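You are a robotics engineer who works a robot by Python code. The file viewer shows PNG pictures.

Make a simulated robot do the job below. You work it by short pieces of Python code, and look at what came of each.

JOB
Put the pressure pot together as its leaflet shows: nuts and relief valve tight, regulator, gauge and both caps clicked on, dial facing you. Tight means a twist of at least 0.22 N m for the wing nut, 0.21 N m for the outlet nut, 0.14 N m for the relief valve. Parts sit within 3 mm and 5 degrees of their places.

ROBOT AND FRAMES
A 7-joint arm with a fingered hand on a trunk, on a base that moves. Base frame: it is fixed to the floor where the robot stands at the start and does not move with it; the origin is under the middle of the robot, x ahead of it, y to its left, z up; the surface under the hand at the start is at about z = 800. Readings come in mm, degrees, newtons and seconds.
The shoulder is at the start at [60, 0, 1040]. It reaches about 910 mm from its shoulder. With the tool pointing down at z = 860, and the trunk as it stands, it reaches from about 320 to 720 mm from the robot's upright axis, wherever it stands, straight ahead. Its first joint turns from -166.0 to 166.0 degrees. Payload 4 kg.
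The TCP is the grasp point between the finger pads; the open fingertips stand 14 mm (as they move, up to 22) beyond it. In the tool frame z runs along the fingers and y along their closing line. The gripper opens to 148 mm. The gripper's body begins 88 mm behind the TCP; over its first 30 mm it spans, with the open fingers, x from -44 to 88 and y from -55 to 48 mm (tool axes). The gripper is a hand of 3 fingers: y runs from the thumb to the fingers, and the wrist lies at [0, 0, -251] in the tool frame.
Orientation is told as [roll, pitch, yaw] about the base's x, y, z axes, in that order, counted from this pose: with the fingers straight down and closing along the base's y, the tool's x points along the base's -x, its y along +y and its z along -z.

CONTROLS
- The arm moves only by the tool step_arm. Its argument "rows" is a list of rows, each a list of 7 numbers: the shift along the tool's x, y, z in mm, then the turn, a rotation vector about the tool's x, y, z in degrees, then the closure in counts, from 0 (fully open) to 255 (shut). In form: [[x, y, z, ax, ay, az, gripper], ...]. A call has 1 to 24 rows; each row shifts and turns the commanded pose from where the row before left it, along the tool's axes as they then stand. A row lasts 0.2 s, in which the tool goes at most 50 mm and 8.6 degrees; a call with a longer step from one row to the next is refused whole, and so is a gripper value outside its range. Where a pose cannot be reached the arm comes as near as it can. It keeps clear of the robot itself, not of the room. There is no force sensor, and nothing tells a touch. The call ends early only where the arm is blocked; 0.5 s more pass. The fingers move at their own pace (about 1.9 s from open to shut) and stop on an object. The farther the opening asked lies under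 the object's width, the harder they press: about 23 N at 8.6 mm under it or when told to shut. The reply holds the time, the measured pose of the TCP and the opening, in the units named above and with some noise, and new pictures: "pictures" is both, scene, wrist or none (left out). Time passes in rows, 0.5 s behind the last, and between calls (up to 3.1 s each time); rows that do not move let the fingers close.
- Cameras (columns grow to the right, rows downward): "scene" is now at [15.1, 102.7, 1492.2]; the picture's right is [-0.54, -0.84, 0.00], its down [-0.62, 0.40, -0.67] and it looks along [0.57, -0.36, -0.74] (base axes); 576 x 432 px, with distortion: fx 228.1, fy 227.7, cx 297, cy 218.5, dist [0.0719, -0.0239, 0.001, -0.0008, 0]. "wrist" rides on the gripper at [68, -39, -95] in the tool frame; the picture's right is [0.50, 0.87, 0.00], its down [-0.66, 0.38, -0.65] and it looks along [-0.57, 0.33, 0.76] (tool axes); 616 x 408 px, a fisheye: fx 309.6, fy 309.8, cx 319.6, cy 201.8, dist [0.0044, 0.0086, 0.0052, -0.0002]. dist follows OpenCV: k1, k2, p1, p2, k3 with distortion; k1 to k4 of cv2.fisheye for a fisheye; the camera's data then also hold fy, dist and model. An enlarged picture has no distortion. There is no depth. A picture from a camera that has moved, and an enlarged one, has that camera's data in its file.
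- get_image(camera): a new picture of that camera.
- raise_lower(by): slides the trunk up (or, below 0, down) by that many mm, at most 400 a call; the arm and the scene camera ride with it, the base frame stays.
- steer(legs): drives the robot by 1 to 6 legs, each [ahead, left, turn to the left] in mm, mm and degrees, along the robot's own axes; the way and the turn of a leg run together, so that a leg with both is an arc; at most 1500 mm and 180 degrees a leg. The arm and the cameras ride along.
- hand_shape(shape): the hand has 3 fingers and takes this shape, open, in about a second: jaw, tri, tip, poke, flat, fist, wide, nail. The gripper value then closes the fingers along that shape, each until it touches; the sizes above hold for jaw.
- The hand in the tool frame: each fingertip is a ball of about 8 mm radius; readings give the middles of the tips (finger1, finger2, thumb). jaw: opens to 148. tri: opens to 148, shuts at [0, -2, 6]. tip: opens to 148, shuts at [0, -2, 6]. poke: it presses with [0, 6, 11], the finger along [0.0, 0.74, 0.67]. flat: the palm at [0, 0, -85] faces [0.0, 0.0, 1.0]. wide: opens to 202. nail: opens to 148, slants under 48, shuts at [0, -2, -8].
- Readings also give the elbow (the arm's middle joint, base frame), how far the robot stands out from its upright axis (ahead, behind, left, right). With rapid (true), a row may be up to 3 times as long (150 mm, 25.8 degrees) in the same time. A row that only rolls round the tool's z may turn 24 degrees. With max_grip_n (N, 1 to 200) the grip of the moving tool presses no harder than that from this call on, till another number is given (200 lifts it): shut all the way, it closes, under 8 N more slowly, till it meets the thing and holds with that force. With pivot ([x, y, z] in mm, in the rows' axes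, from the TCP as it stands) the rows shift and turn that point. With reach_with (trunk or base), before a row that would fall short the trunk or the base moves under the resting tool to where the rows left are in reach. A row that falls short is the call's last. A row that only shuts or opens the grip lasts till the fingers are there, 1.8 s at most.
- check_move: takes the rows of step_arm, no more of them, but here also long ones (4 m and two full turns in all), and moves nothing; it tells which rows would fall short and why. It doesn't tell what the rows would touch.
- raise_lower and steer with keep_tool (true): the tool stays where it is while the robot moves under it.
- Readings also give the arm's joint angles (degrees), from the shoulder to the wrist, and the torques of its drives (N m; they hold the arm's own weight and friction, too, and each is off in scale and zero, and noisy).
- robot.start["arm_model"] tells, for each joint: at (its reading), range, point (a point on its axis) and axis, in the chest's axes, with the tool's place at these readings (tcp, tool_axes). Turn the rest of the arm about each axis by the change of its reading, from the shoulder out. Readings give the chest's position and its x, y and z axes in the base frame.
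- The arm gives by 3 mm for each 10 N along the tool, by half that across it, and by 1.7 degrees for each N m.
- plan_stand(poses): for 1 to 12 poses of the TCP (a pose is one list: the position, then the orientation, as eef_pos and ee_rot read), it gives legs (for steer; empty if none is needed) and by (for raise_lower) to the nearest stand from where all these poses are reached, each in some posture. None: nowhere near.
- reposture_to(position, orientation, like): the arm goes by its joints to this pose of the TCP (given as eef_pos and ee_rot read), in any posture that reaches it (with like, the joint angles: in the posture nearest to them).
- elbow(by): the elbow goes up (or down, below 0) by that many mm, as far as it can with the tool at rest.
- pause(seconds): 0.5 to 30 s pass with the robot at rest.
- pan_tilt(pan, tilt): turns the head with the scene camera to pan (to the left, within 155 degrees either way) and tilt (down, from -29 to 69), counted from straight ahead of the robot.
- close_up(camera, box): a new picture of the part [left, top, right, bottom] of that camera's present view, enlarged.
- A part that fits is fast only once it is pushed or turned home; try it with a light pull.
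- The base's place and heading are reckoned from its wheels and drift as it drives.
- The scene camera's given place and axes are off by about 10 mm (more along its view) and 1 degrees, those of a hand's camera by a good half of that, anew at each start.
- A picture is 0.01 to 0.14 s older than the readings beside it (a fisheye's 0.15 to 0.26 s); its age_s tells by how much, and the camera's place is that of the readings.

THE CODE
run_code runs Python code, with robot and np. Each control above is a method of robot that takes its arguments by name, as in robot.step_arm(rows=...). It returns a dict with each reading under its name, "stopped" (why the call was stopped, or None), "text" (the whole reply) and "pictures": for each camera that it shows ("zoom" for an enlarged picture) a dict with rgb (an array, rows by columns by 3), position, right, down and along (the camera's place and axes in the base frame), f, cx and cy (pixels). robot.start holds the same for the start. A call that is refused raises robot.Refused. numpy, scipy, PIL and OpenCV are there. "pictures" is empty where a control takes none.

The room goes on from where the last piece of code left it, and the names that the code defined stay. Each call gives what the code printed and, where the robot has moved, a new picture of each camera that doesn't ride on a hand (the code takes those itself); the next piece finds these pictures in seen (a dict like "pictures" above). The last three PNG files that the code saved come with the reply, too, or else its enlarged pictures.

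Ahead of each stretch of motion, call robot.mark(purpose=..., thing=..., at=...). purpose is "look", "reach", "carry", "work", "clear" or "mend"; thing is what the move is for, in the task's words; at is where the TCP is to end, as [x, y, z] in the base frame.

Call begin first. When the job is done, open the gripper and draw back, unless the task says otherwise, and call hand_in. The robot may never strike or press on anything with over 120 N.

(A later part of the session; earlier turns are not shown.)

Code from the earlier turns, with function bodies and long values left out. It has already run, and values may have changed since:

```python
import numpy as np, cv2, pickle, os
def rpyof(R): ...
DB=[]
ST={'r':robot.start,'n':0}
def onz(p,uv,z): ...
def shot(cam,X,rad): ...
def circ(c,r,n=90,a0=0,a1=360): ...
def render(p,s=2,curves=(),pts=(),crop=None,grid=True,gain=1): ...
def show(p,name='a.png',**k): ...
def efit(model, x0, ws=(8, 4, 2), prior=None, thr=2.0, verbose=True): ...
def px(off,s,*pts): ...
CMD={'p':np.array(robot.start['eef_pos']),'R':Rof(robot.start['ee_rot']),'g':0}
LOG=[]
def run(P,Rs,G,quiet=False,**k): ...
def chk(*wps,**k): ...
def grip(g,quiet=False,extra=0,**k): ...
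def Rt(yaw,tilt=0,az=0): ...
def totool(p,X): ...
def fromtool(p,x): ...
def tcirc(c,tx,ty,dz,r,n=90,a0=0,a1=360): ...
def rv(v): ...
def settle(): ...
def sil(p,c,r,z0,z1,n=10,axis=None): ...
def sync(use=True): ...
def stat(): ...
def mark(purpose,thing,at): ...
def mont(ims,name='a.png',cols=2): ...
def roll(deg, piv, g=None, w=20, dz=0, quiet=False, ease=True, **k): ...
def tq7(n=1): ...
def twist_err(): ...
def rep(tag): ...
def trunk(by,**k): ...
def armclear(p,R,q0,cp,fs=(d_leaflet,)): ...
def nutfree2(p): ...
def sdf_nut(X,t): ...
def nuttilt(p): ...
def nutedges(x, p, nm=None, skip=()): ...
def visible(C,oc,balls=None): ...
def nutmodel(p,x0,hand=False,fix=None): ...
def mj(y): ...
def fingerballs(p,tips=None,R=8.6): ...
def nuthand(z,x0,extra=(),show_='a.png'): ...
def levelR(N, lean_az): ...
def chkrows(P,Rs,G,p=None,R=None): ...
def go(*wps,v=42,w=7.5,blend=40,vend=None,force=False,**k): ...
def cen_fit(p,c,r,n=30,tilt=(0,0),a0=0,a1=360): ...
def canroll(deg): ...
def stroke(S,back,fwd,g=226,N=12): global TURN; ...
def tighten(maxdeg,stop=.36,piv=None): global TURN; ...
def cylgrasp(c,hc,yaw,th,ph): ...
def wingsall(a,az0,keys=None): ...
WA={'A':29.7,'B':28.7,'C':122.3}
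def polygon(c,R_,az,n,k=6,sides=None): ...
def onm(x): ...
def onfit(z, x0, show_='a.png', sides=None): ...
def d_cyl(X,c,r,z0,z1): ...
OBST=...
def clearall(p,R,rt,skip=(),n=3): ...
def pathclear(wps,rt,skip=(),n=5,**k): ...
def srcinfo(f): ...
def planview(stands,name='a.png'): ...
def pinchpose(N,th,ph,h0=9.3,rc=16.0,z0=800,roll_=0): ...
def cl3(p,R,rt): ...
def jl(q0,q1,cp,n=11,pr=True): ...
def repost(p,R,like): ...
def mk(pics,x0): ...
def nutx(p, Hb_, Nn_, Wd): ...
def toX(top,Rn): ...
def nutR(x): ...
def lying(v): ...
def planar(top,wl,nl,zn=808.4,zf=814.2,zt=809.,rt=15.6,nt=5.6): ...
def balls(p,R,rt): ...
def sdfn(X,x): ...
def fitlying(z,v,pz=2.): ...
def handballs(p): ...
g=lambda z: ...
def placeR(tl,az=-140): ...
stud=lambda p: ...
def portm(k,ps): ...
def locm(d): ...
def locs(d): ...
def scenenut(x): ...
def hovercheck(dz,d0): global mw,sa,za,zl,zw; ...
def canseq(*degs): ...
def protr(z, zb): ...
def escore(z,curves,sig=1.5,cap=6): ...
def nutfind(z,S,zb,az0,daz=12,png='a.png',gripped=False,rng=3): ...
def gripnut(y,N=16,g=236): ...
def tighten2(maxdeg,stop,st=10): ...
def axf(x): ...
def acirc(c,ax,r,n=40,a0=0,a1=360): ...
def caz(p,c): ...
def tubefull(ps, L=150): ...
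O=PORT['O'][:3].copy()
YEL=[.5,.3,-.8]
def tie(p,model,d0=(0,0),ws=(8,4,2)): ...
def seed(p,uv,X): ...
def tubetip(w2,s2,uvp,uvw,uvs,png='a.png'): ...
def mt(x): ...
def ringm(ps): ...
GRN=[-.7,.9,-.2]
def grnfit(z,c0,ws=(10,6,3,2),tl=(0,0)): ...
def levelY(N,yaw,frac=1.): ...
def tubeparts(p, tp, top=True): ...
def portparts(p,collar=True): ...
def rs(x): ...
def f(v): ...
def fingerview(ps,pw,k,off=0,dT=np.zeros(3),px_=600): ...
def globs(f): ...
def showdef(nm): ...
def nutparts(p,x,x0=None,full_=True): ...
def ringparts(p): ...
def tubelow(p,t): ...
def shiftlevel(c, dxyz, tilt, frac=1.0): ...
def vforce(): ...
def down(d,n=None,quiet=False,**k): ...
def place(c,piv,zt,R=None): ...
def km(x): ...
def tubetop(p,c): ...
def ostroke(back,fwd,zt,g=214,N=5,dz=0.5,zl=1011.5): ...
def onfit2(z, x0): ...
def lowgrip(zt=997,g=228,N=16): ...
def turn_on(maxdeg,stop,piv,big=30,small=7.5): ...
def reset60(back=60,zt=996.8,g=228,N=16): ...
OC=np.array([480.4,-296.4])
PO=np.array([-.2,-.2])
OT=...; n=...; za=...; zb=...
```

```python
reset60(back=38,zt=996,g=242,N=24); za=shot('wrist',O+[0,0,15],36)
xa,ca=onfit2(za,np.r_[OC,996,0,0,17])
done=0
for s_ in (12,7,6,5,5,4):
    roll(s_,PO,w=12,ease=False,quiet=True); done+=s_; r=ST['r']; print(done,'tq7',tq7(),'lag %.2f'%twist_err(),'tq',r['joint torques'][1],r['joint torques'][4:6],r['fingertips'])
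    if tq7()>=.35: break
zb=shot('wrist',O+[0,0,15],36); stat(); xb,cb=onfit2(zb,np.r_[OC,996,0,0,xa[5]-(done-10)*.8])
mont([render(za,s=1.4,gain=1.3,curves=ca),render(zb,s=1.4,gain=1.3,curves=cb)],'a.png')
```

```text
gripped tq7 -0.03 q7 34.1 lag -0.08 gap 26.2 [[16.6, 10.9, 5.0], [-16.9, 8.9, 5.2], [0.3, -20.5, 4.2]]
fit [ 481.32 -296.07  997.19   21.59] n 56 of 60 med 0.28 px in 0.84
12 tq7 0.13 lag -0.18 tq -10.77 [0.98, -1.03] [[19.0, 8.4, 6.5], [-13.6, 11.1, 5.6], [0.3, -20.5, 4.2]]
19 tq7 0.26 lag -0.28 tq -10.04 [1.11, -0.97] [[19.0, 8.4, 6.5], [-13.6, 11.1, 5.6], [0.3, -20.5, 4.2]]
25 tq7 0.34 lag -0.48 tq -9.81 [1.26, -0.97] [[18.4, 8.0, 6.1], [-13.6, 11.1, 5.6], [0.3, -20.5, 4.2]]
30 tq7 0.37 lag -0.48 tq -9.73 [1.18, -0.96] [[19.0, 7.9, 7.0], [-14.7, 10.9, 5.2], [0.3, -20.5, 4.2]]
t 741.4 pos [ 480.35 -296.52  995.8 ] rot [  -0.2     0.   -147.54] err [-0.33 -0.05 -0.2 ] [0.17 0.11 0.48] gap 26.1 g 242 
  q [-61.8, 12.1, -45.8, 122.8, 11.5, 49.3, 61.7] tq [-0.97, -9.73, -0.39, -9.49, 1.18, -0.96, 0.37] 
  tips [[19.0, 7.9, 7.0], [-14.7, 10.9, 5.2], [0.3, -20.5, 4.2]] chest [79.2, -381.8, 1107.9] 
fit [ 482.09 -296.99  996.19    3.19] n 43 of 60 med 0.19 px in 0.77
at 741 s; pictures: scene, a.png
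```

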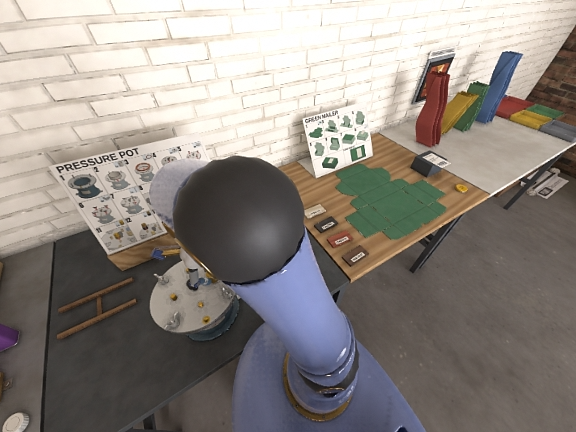

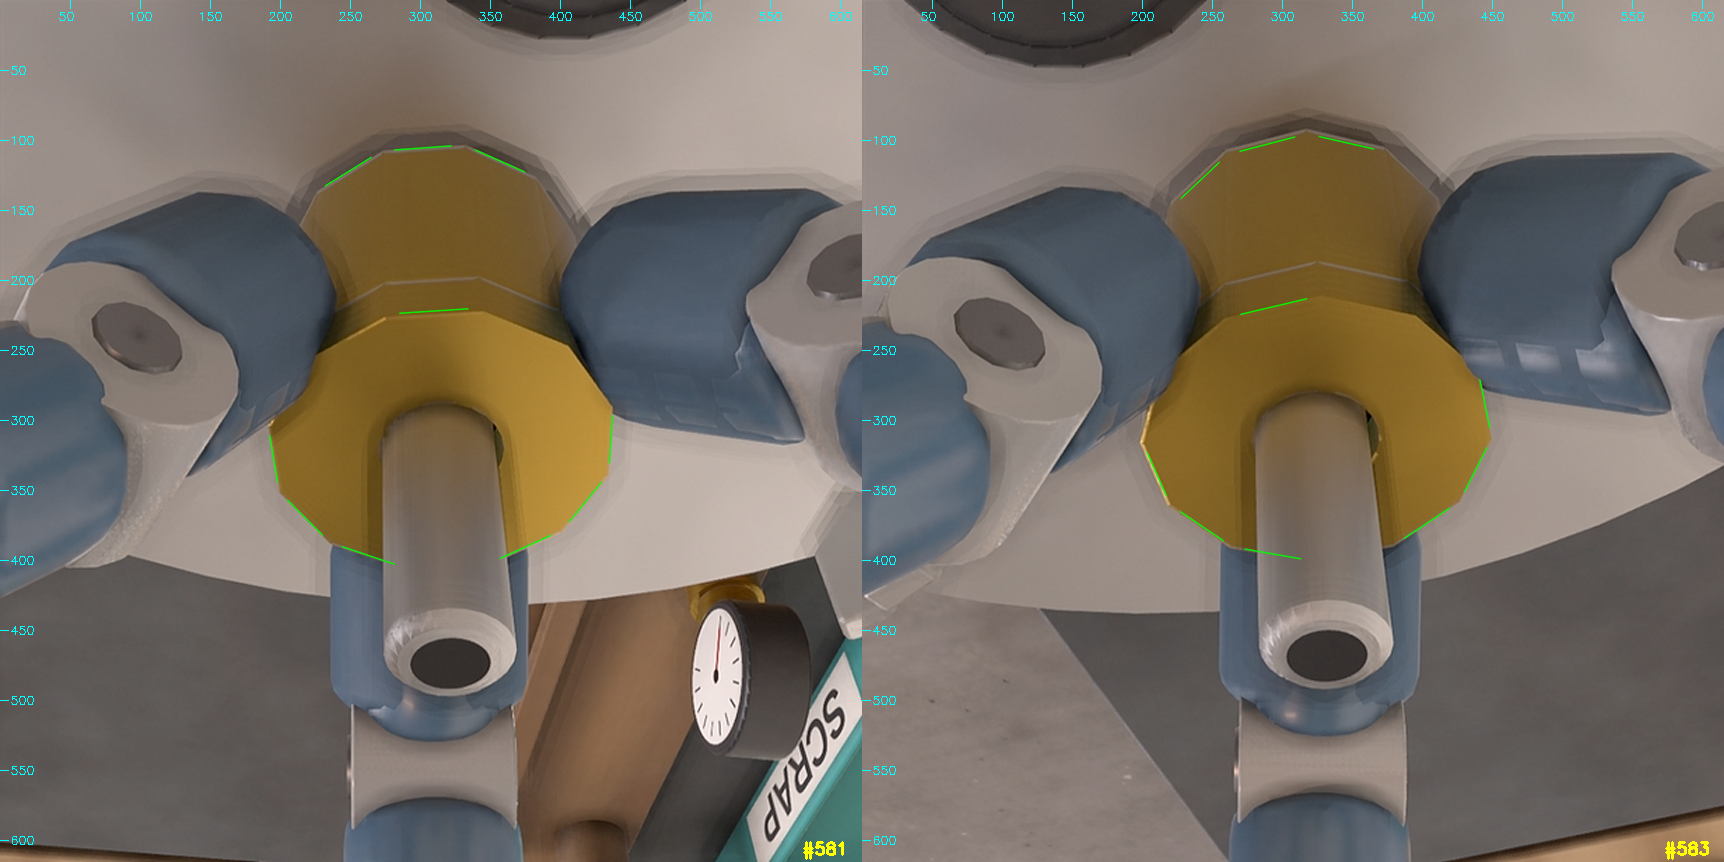

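```python
mark('clear','outlet nut',np.r_[O[:2],1045])
roll(-10,PO,w=5,ease=False,g=[215,186],quiet=True); grip(186,quiet=True); settle()
zc=shot('wrist',O+[0,0,15],36); xc,_,_=onfit(zc,np.r_[OC,996,0,0,4],show_=None); print('protrusion',tubetop(zc,xc)[2]-xc[2]); ONF=xc.copy()
OBST['onut']=(O[:2],15.7,967,996); 
BC=np.array([444.5,-490.8,800.4]); p0=CMD['p'].copy(); RB=Rt(200)
wps=[(p0+[0,0,52],None,186),([455,-440,1040],Rt(210),186),(BC+[0,0,130],RB,186),(BC+[0,0,48],RB,190)]
print(pathclear(wps,None,skip=('onut','O','tube'),blend=35)); print(chk(*wps,blend=35))
show(zc,'a.png',s=1.4,gain=1.3,curves=[k[1] for k in nutparts(zc,xc)])
```

```text
fit [ 481.39 -296.84  996.74    0.6    -0.3     5.64] n 98 of 130 med 0.12 px in 0.90
Hb [ 0.54  0.67 27.05] N [-0.01  0.   -1.  ]
protrusion 23.955211953240337
12 [(15.1, 'blue'), (19.2, 'knob'), (24.5, 'wnA'), (31.6, 'wnD'), (34.1, 'table')]
[(15.1, 'blue'), (19.2, 'knob'), (24.5, 'wnA'), (31.6, 'wnD'), (34.1, 'table')]
12 rows: every row is in reach
fingertips at the last pose, as now bent (base frame): [[470.0, -498.0, 843.0], [425.0, -514.0, 844.0], [434.0, -467.0, 844.0]]
None
at 744 s; pictures: scene, a.png
```

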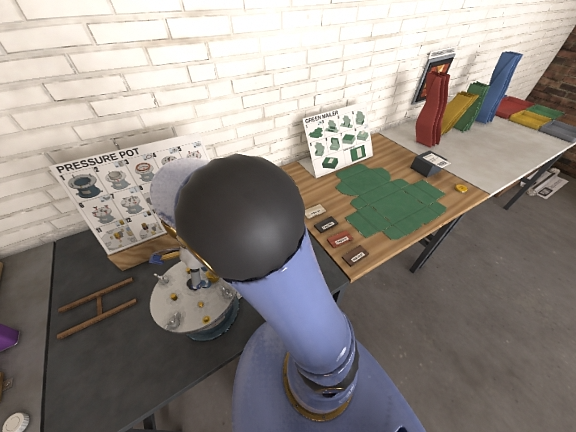

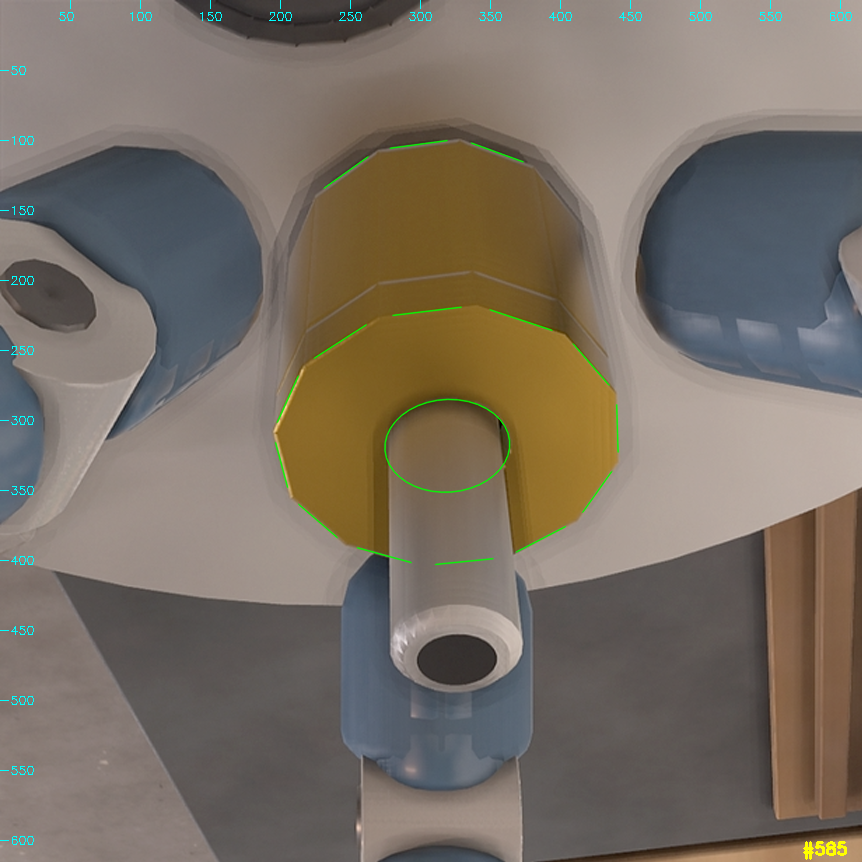

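```python
ZTUBE=zc
mark('reach','blue cap',BC+[0,0,18])
go(*wps,blend=35,vend=5); settle(); sync()
z=shot('wrist',BC+[0,0,10],26); s2=shot('scene',BC+[0,0,12],40)
mont([render(z,s=1.4,gain=1.3,curves=[circ(BC,8),circ(BC+[0,0,18],8)]),render(s2,s=1.7,curves=[circ(BC,8),circ(BC+[0,0,18],8)])],'a.png')
s3=shot('scene',[486,-255,985],120); show(s3,'b.png',s=2.5)
```

```text
t 746.8 pos [ 443.26 -491.29  847.7 ] rot [  -0.4    -0.2  -160.04] err [-1.24 -0.49 -0.7 ] [ 0.31  0.32 -0.04] gap 37.9 g 190 
  q [-17.6, 31.0, -34.9, 134.6, 42.9, 25.7, 11.8] tq [0.34, -11.28, -1.98, -3.01, -0.02, 0.04, -0.02] 
  tips [[24.3, 12.9, 5.7], [-23.4, 14.3, 6.0], [0.0, -26.5, 5.7]] chest [79.5, -381.3, 1107.9] 
montage scaled 0.9448416751787538
at 747 s; pictures: scene, a.png, b.png
```

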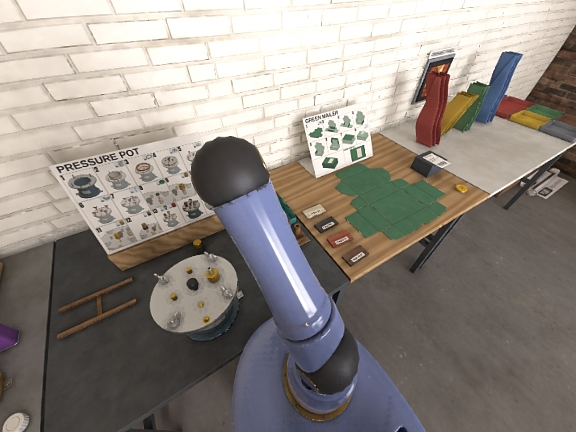

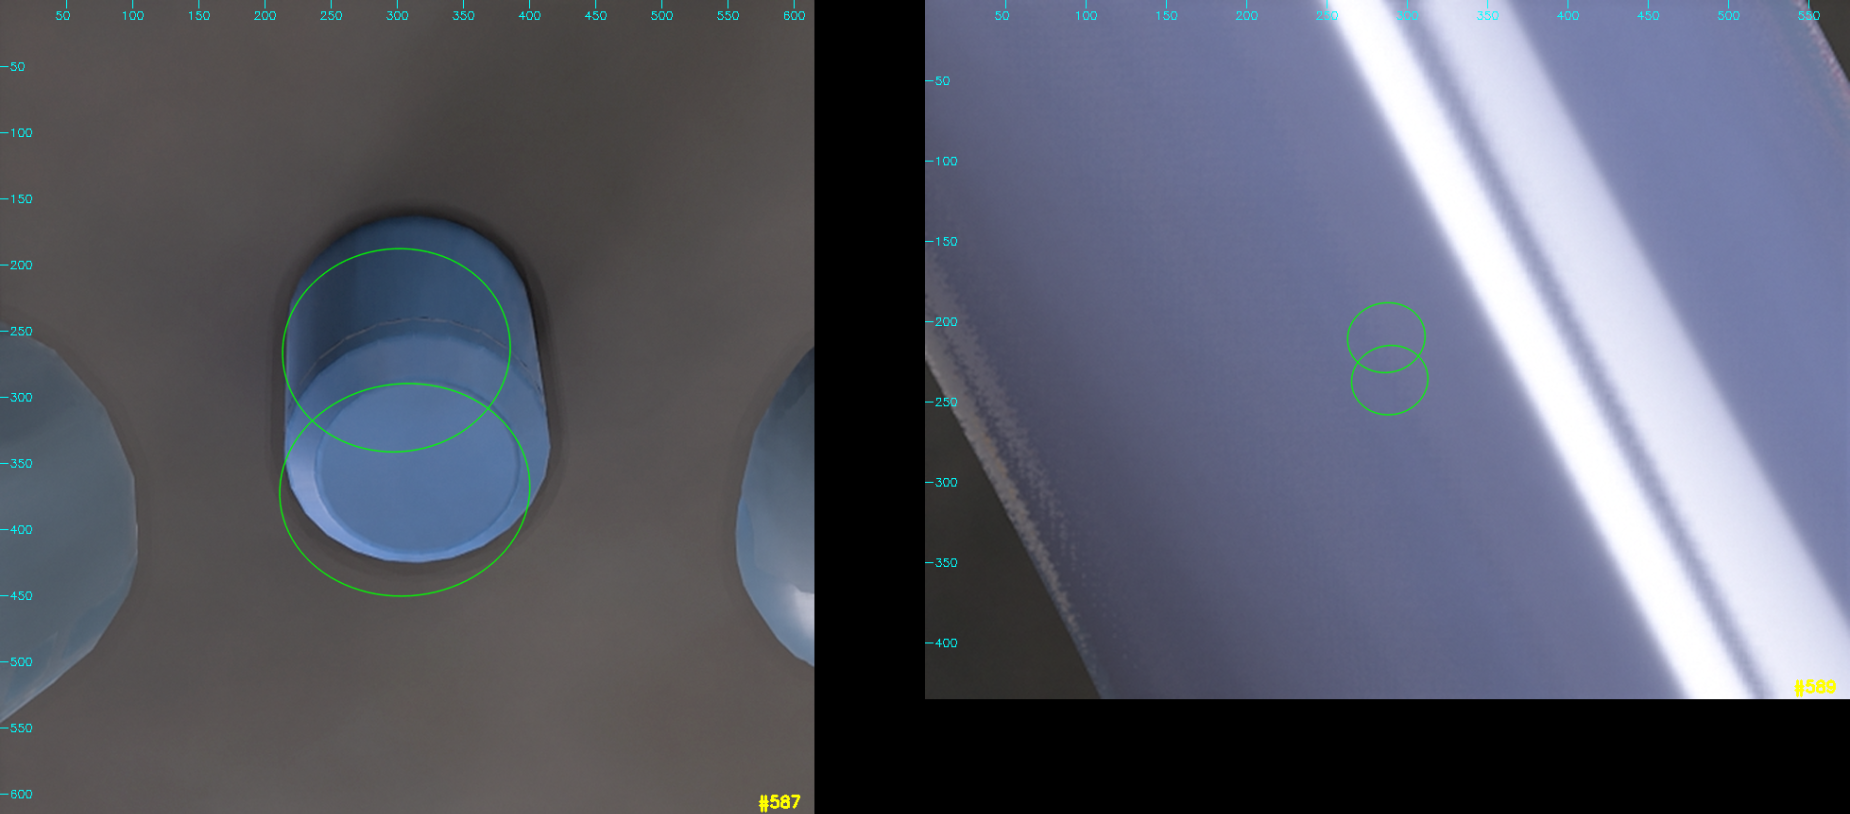

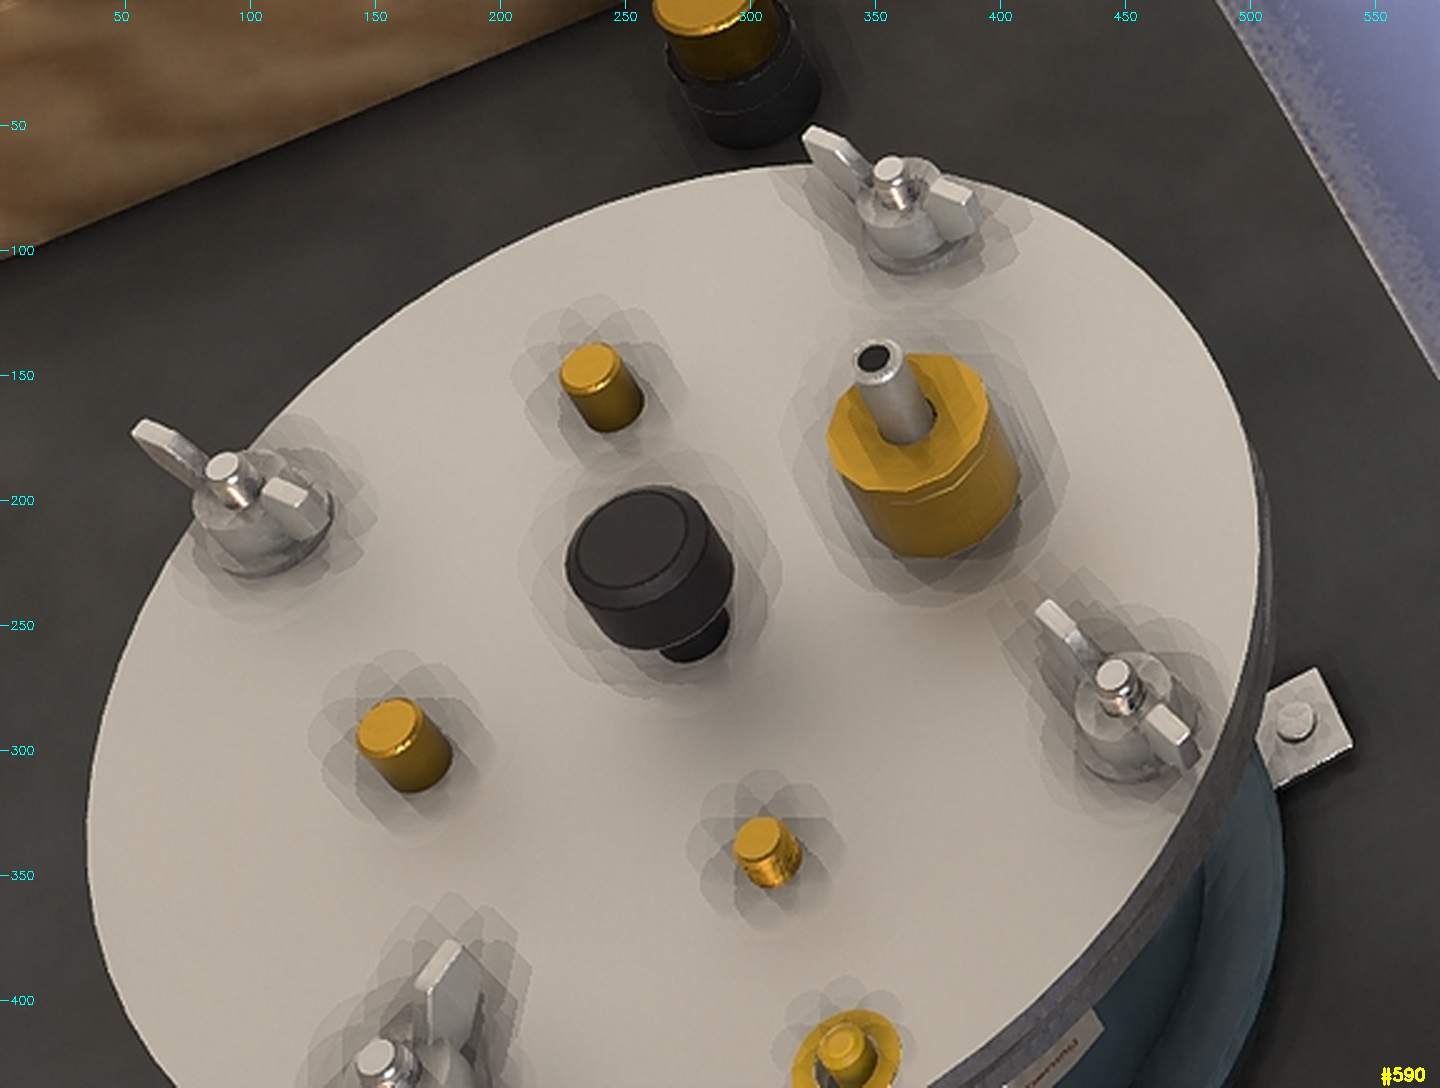

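```python
BLU=np.array([-1.,0,1.])
print(YEL,GRN)
def bluemodel(p,x,rr,h,rt_,ch):
    # x: bottom centre xyz, tilt x,y
    a=caz(p,x); ax=rv([x[3],x[4],0])@[0,0,1.]
    T=lambda dz,r,n,a0,a1:tcirc(x[:3],x[3],x[4],dz,r,n,a+a0,a+a1)
    return [(p,T(0,rr,30,-70,70),0,BLU),(p,T(h,rt_,40,0,360),0),(p,T(h-ch,rr,30,105,255),0,BLU),(p,T(h-ch,rr,20,-50,50),0)]+[(p,s_,0,BLU) for s_ in sil(p,x[:3],rr,2,h-ch-1,10,ax)]
c0=onz(z,px(0,1.4*.94484,(418,462)),818)[0]
f=efit(lambda t:bluemodel(z,np.r_[t[:2],800.4,0,0],*t[2:]),np.r_[c0[:2],8.4,17.5,6.5,1.8],ws=(12,8,4,2),thr=.6)
show(z,'a.png',s=1.5,gain=1.3,curves=[k[1] for k in bluemodel(z,np.r_[f[:2],800.4,0,0],*f[2:])])
print(wingsall(s3,WA))
```

```text
[0.5, 0.3, -0.8] [-0.7, 0.9, -0.2]
fit [ 446.31 -489.9     8.48   18.76    6.62    2.72] n 126 of 140 med 0.28 px in 0.83
{'A': 29.5, 'B': 30.3, 'C': 120.4, 'D': 13.3}
at 747 s; pictures: a.png
```

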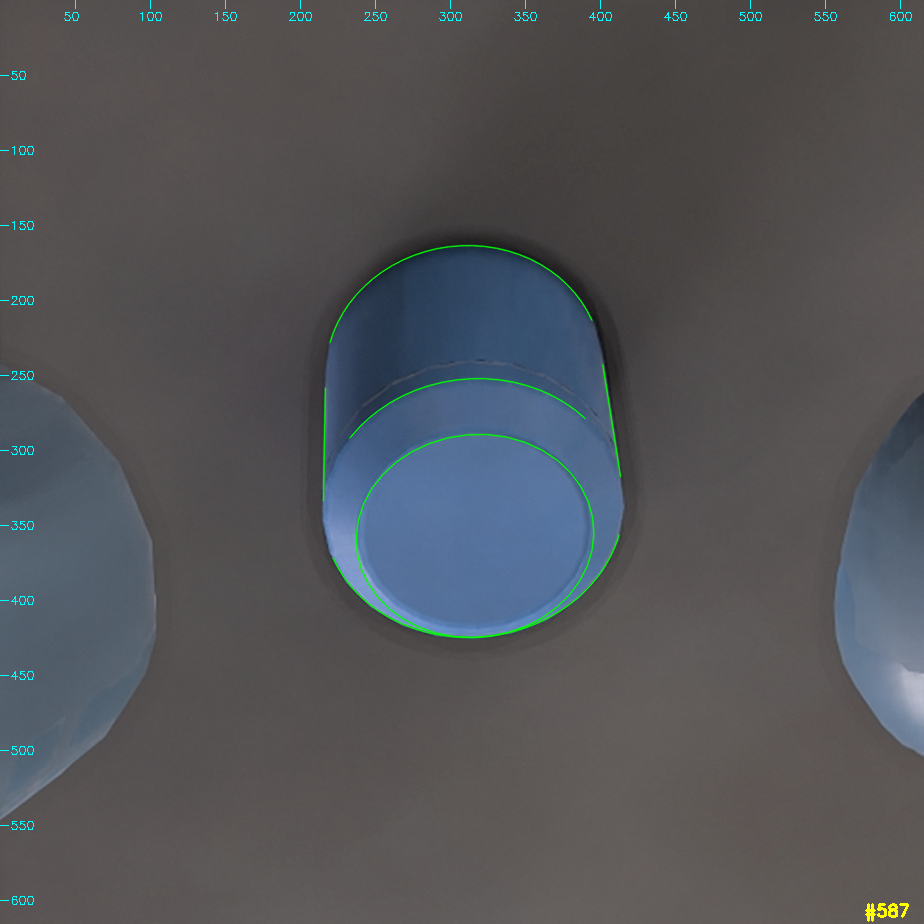

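```python
BC=np.r_[f[:2],800.4]; BG=(8.48,18.1,6.5,2.05)
pg=place(BC,[-.3,-.6],818.6,RB)
go((pg+[0,0,10],RB,200),(pg,RB,208),v=10,vend=3,blend=5,quiet=True)
grip(244,max_grip_n=14); settle()
z=shot('wrist',BC+[0,0,10],24)
def bluefit(p,x0,prior=3.):
    def m(x):
        a=caz(p,x0); T=lambda dz,r,n,a0,a1:tcirc(x[:3],x[3],x[4],dz,r,n,a+a0,a+a1)
        return [(p,T(0,8.48,24,-50,50),0),(p,T(18.1,6.5,40,0,360),0),(p,T(16.05,8.48,16,-40,40),0),(p,T(16.05,8.48,10,88,130),0),(p,T(16.05,8.48,10,230,272),0)]
    x=efit(m,x0,ws=(12,8,4,2),thr=.5,prior=lambda x:(x[3:]-x0[3:])/prior)
    print('tool bottom',totool(p,x[:3]),'axis',(rv([x[3],x[4],0])@[0,0,1.])@p['TR']); return x,[k[1] for k in m(x)]
xb,cb=bluefit(z,np.r_[BC,0,0]); show(z,'a.png',s=1.5,gain=1.3,curves=cb)
```

```text
t 749.8 pos [ 447.26 -490.65  819.5 ] rot [   0.1     0.   -159.84] err [ 0.46 -0.29  0.9 ] [-0.09 -0.03  0.16] gap 14.4 g 244 
  q [-12.2, 35.1, -28.1, 133.9, 48.8, 20.9, 6.9] tq [0.1, -11.68, -1.95, -2.72, -0.03, 0.04, -0.01] 
  tips [[11.5, 6.1, 5.4], [-12.3, 6.7, 4.9], [-0.6, -13.2, 5.1]] chest [79.4, -381.4, 1107.9] 
fit [ 445.97 -488.99  803.17   -0.52    4.37] n 57 of 100 med 0.76 px in 0.42
tool bottom [-0.31 -1.58 15.43] axis [ 0.07  0.02 -1.  ]
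at 750 s; pictures: scene, a.png
```

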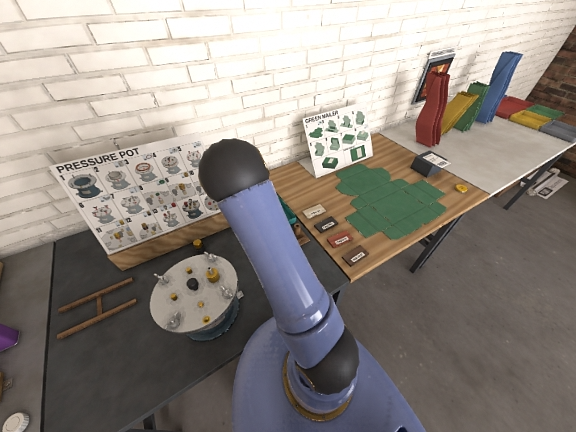

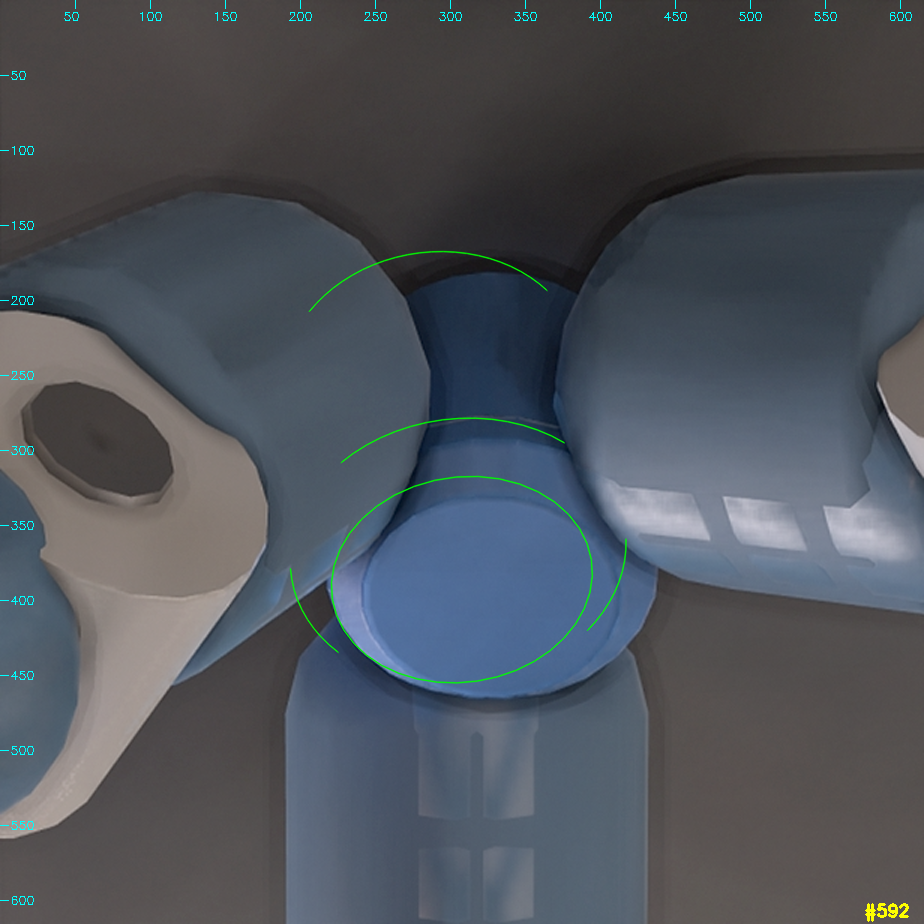

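```python
def bluefit(p,x0,prior=2.,ws=(10,6,3,2),zprior=None):
    def m(x):
        a=caz(p,x0); T=lambda dz,r,n,a0,a1:tcirc(x[:3],x[3],x[4],dz,r,n,a+a0,a+a1)
        return [(p,T(0,8.48,20,-32,32),0),(p,T(18.1,6.4,40,-115,115),0),(p,T(16.05,8.48,10,-18,18),0),(p,T(14.1,8.48,10,-18,18),0),(p,T(16.05,8.48,30,92,268),0)]
    x=efit(m,x0,ws=ws,thr=.4,prior=lambda x:np.r_[(x[3:]-x0[3:])/prior,(x[2]-x0[2])/(zprior or 50)])
    print('tool bottom',totool(p,x[:3]),'axis',(rv([x[3],x[4],0])@[0,0,1.])@p['TR']); return x,[k[1] for k in m(x)]
c0=onz(z,px(0,1.5,(328,397)),818.5)[0]
xb,cb=bluefit(z,np.r_[c0[:2],800.4,0,0]); show(z,'a.png',s=1.5,gain=1.3,curves=cb)
```

```text
fit [ 447.15 -477.99  798.79   -0.03    0.61] n 66 of 110 med 0.56 px in 0.56
tool bottom [  4.56 -11.51  19.81] axis [ 0.01  0.   -1.  ]
at 750 s; pictures: a.png
```

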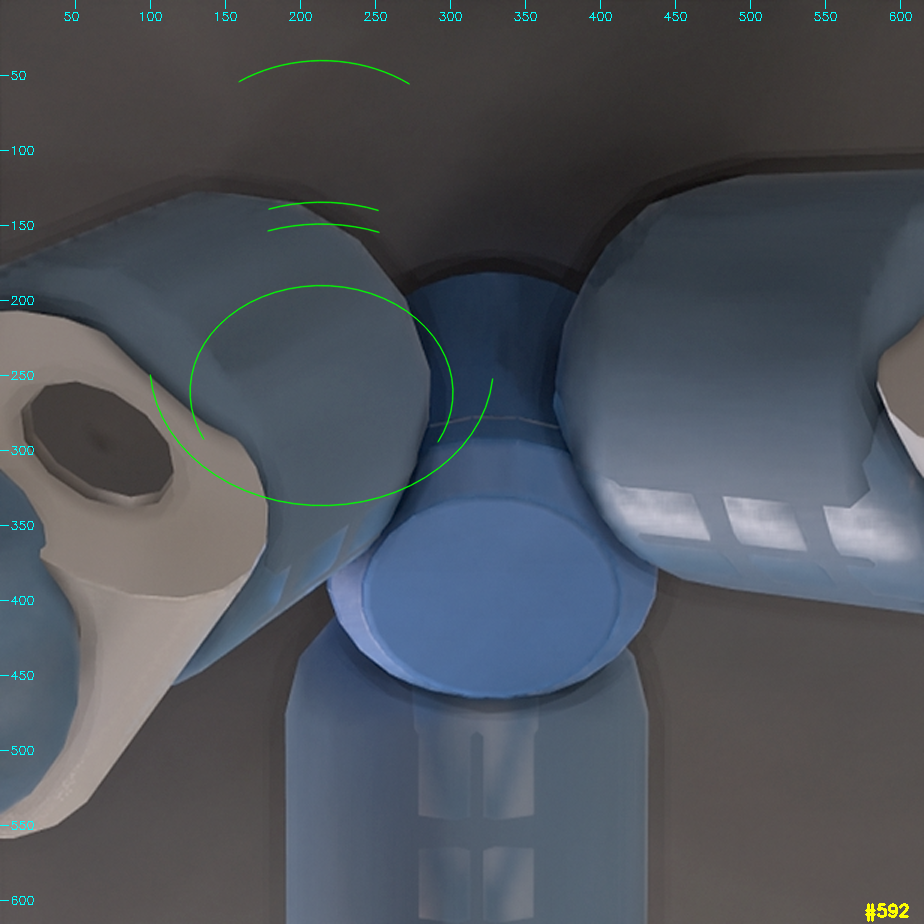

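```python
c0=onz(z,np.array([[328.,398]]),818.5)[0]
xb,cb=bluefit(z,np.r_[c0[:2],800.4,0,0],ws=(6,3,2)); show(z,'a.png',s=1.5,gain=1.3,curves=cb)
```

```text
fit [ 447.44 -492.77  802.2    -4.65   -0.83] n 105 of 110 med 0.43 px in 0.67
tool bottom [-0.22  2.48 16.4 ] axis [ 0.01 -0.08 -1.  ]
at 750 s; pictures: a.png
```

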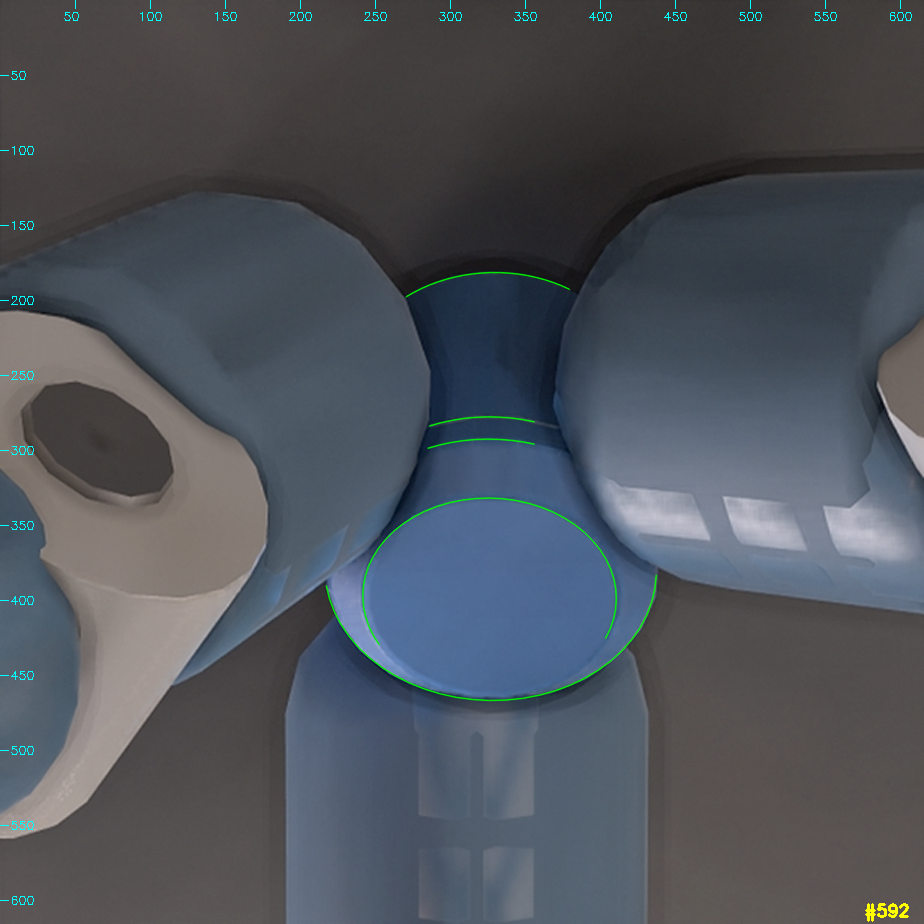

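```python
def bm(p,x,d,x0,free=False):
    rr,h,rt_,hc,hs=d; a=caz(p,x0); T=lambda dz,r,n,a0,a1:tcirc(x[:3],x[3],x[4],dz,r,n,a+a0,a+a1); ax=rv([x[3],x[4],0])@[0,0,1.]
    if free: return [(p,T(0,rr,30,-75,75),0),(p,T(h,rt_,40,-110,110),0),(p,T(hc,rr,16,-30,30),0),(p,T(hs,rr,16,-50,50),0),(p,T(hc,rr,30,92,268),0)]+[(p,s_,0) for s_ in sil(p,x[:3],rr,2,13,10,ax)]
    return [(p,T(0,rr,20,-32,32),0),(p,T(h,rt_,40,-110,110),0),(p,T(hc,rr,10,-18,18),0),(p,T(hs,rr,10,-18,18),0),(p,T(hc,rr,30,92,268),0)]
z0=DB[587]
t=efit(lambda t:bm(z0,np.r_[t[:2],800.4,0,0],t[2:7],BC,True),np.r_[BC[:2],8.48,18.1,6.4,16.05,14.1],ws=(4,3,2),thr=.3); BD=t[2:7]
x=efit(lambda x:bm(z,x,BD,xb),xb,ws=(4,3,2),thr=.3); print(totool(z,x[:3]),(rv([x[3],x[4],0])@[0,0,1.])@z['TR'])
mont([render(z0,s=2.6,crop=[150,130,480,480],gain=1.3,curves=[k[1] for k in bm(z0,np.r_[t[:2],800.4,0,0],BD,BC,True)]),render(z,s=2.6,crop=[150,150,480,500],gain=1.3,curves=[k[1] for k in bm(z,x,BD,xb)])],'a.png')
```

```text
fit [ 446.3  -489.93    8.49   18.41    6.44   15.99   14.06] n 140 of 152 med 0.30 px in 0.80
fit [ 447.41 -492.74  802.26   -4.6    -0.48] n 105 of 110 med 0.36 px in 0.72
[-0.24  2.44 16.34] [ 0.02 -0.08 -1.  ]
at 750 s; pictures: a.png
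```

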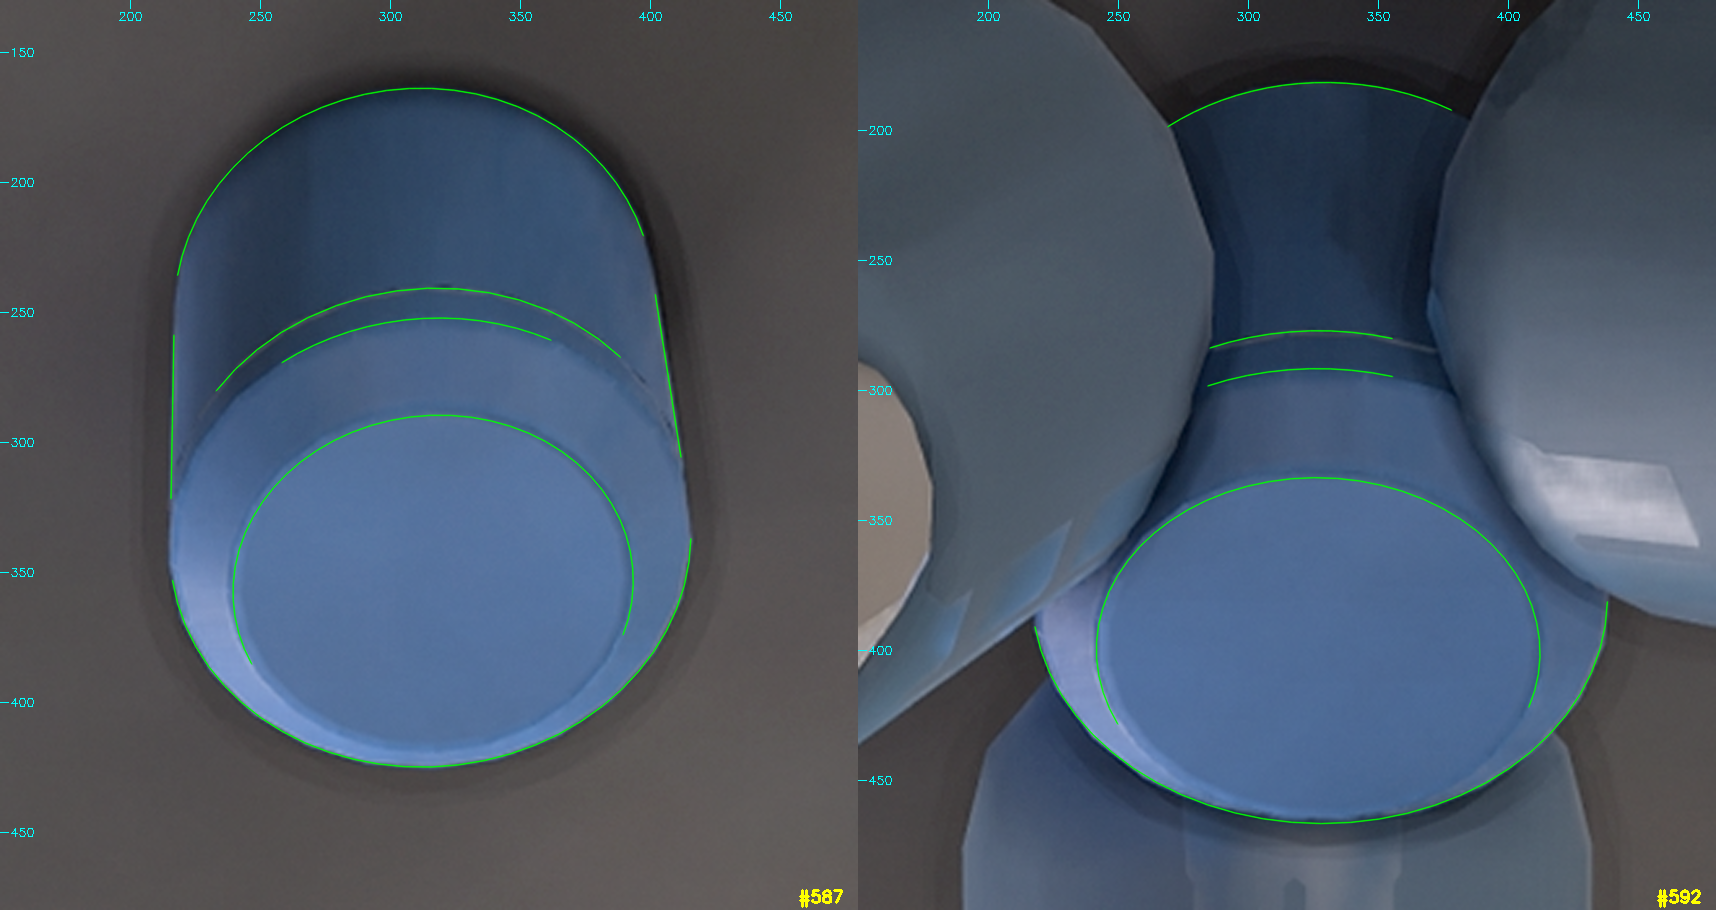

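```python
BH=totool(z,x[:3]); BN=(rv([x[3],x[4],0])@[0,0,1.])@z['TR']
RO=levelY(BN,234); print(rpyof(RO))
hov=np.array([481.0,-296.5,1021.2+5])-RO@BH
p0=CMD['p'].copy()
wps=[(p0+[0,0,60],None,244),([452,-450,1030],Rt(218),244),(hov+[-4,-22,24],RO,244),(hov+[0,0,10],RO,244),(hov,RO,244)]
print(pathclear(wps,15,skip=('blue','table'),blend=35,v=36))
mark('carry','blue cap',np.r_[O[:2],1024])
go(*wps,blend=35,v=36,vend=3); settle(); sync()
z=shot('wrist',O+[0,0,38],34); s2=shot('scene',O+[0,0,38],36)
def fromtoolpose(p,H,N):
    b=fromtool(p,H); n=p['TR']@N; return np.r_[b,-np.degrees(n[1]),np.degrees(n[0])]
x0=fromtoolpose(z,BH,BN); x=efit(lambda x:bm(z,x,BD,x0),x0,ws=(6,4,2),thr=.3); print(totool(z,x[:3]),(rv([x[3],x[4],0])@[0,0,1.])@z['TR'])
mont([render(z,s=1.4,gain=1.3,curves=[k[1] for k in bm(z,x,BD,x0)]),render(s2,s=2.2,crop=[100,40,480,400],curves=[circ(x[:3],8.5),circ(O+[0,0,40],5)])],'a.png')
```

```text
[  -4.49    1.13 -126.04]
13 [(9.4, 'tube'), (22.8, 'table'), (31.6, 'onut'), (39.6, 'knob'), (44.1, 'flange')]
[(9.4, 'tube'), (22.8, 'table'), (31.6, 'onut'), (39.6, 'knob'), (44.1, 'flange')]
t 753.5 pos [ 479.23 -294.83 1041.6 ] rot [  -4.4     0.8  -126.04] err [-0.79  1.06 -1.08] [-0.32  0.12  0.01] gap 14.5 g 244 
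  q [-58.0, 8.1, -43.4, 116.9, 10.7, 60.1, 40.2] tq [-0.21, -7.68, -0.89, -5.88, -0.01, 0.0, 0.02] 
  tips [[11.2, 6.4, 4.1], [-12.3, 6.7, 4.9], [0.6, -11.5, 6.0]] chest [77.4, -381.6, 1107.0] 
fit [ 481.32 -295.91 1028.53   -3.55    0.41] n 93 of 110 med 0.41 px in 0.67
[ 0.37  2.43 13.88] [ 0.07 -0.11 -0.99]
at 754 s; pictures: scene, a.png
```

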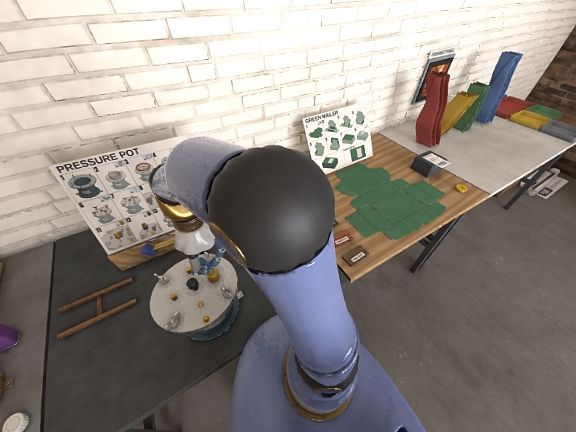

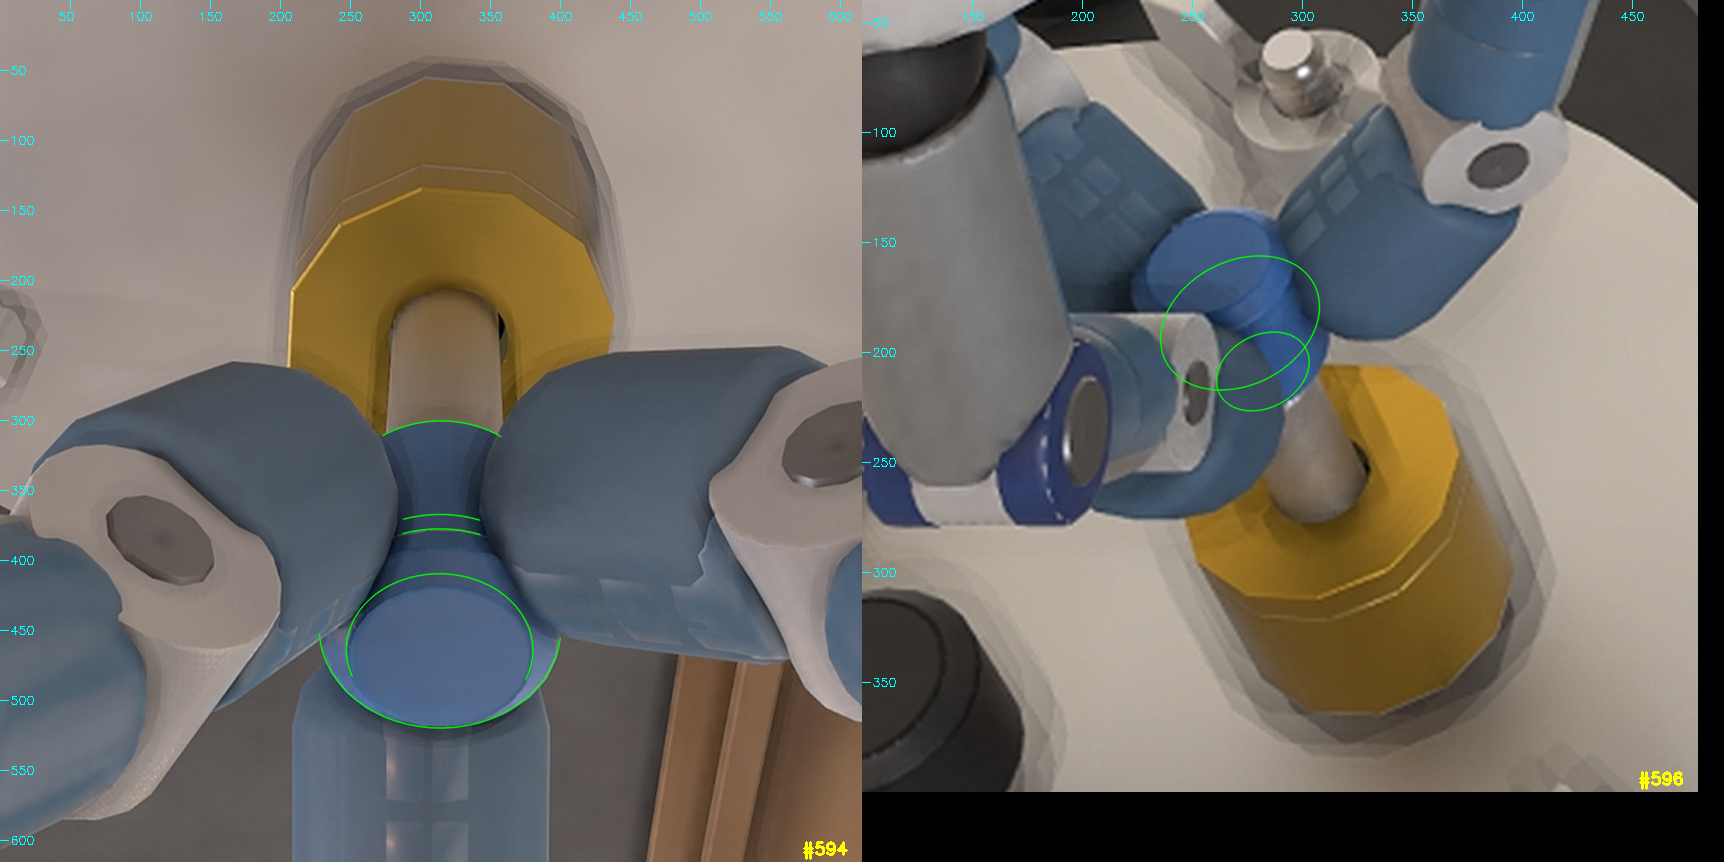

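```python
zz=shot('wrist',fromtool(z,[0,0,7]),17); ss=shot('scene',O+[0,0,48],20)
mont([render(zz,s=1.5,gain=1.4),render(ss,s=2.1,crop=[70,0,510,432],gain=1.2)],'a.png')
print([ (l['fingertips'],l['finger_gap']) for l in LOG[-5:]])
```

```text
[([[12.9, 8.2, 2.2], [-13.1, 8.2, 2.9], [0.2, -17.6, 4.2]], 27.0), ([[11.5, 6.1, 5.4], [-12.3, 6.7, 4.9], [-0.6, -13.2, 5.1]], 14.4), ([[11.5, 6.1, 5.4], [-12.3, 6.7, 4.9], [-0.6, -13.2, 5.1]], 14.4), ([[11.2, 6.4, 4.1], [-12.3, 6.7, 4.9], [0.6, -11.5, 6.0]], 14.5), ([[11.2, 6.4, 4.1], [-12.3, 6.7, 4.9], [0.6, -11.5, 6.0]], 14.5)]
at 754 s; pictures: a.png
```

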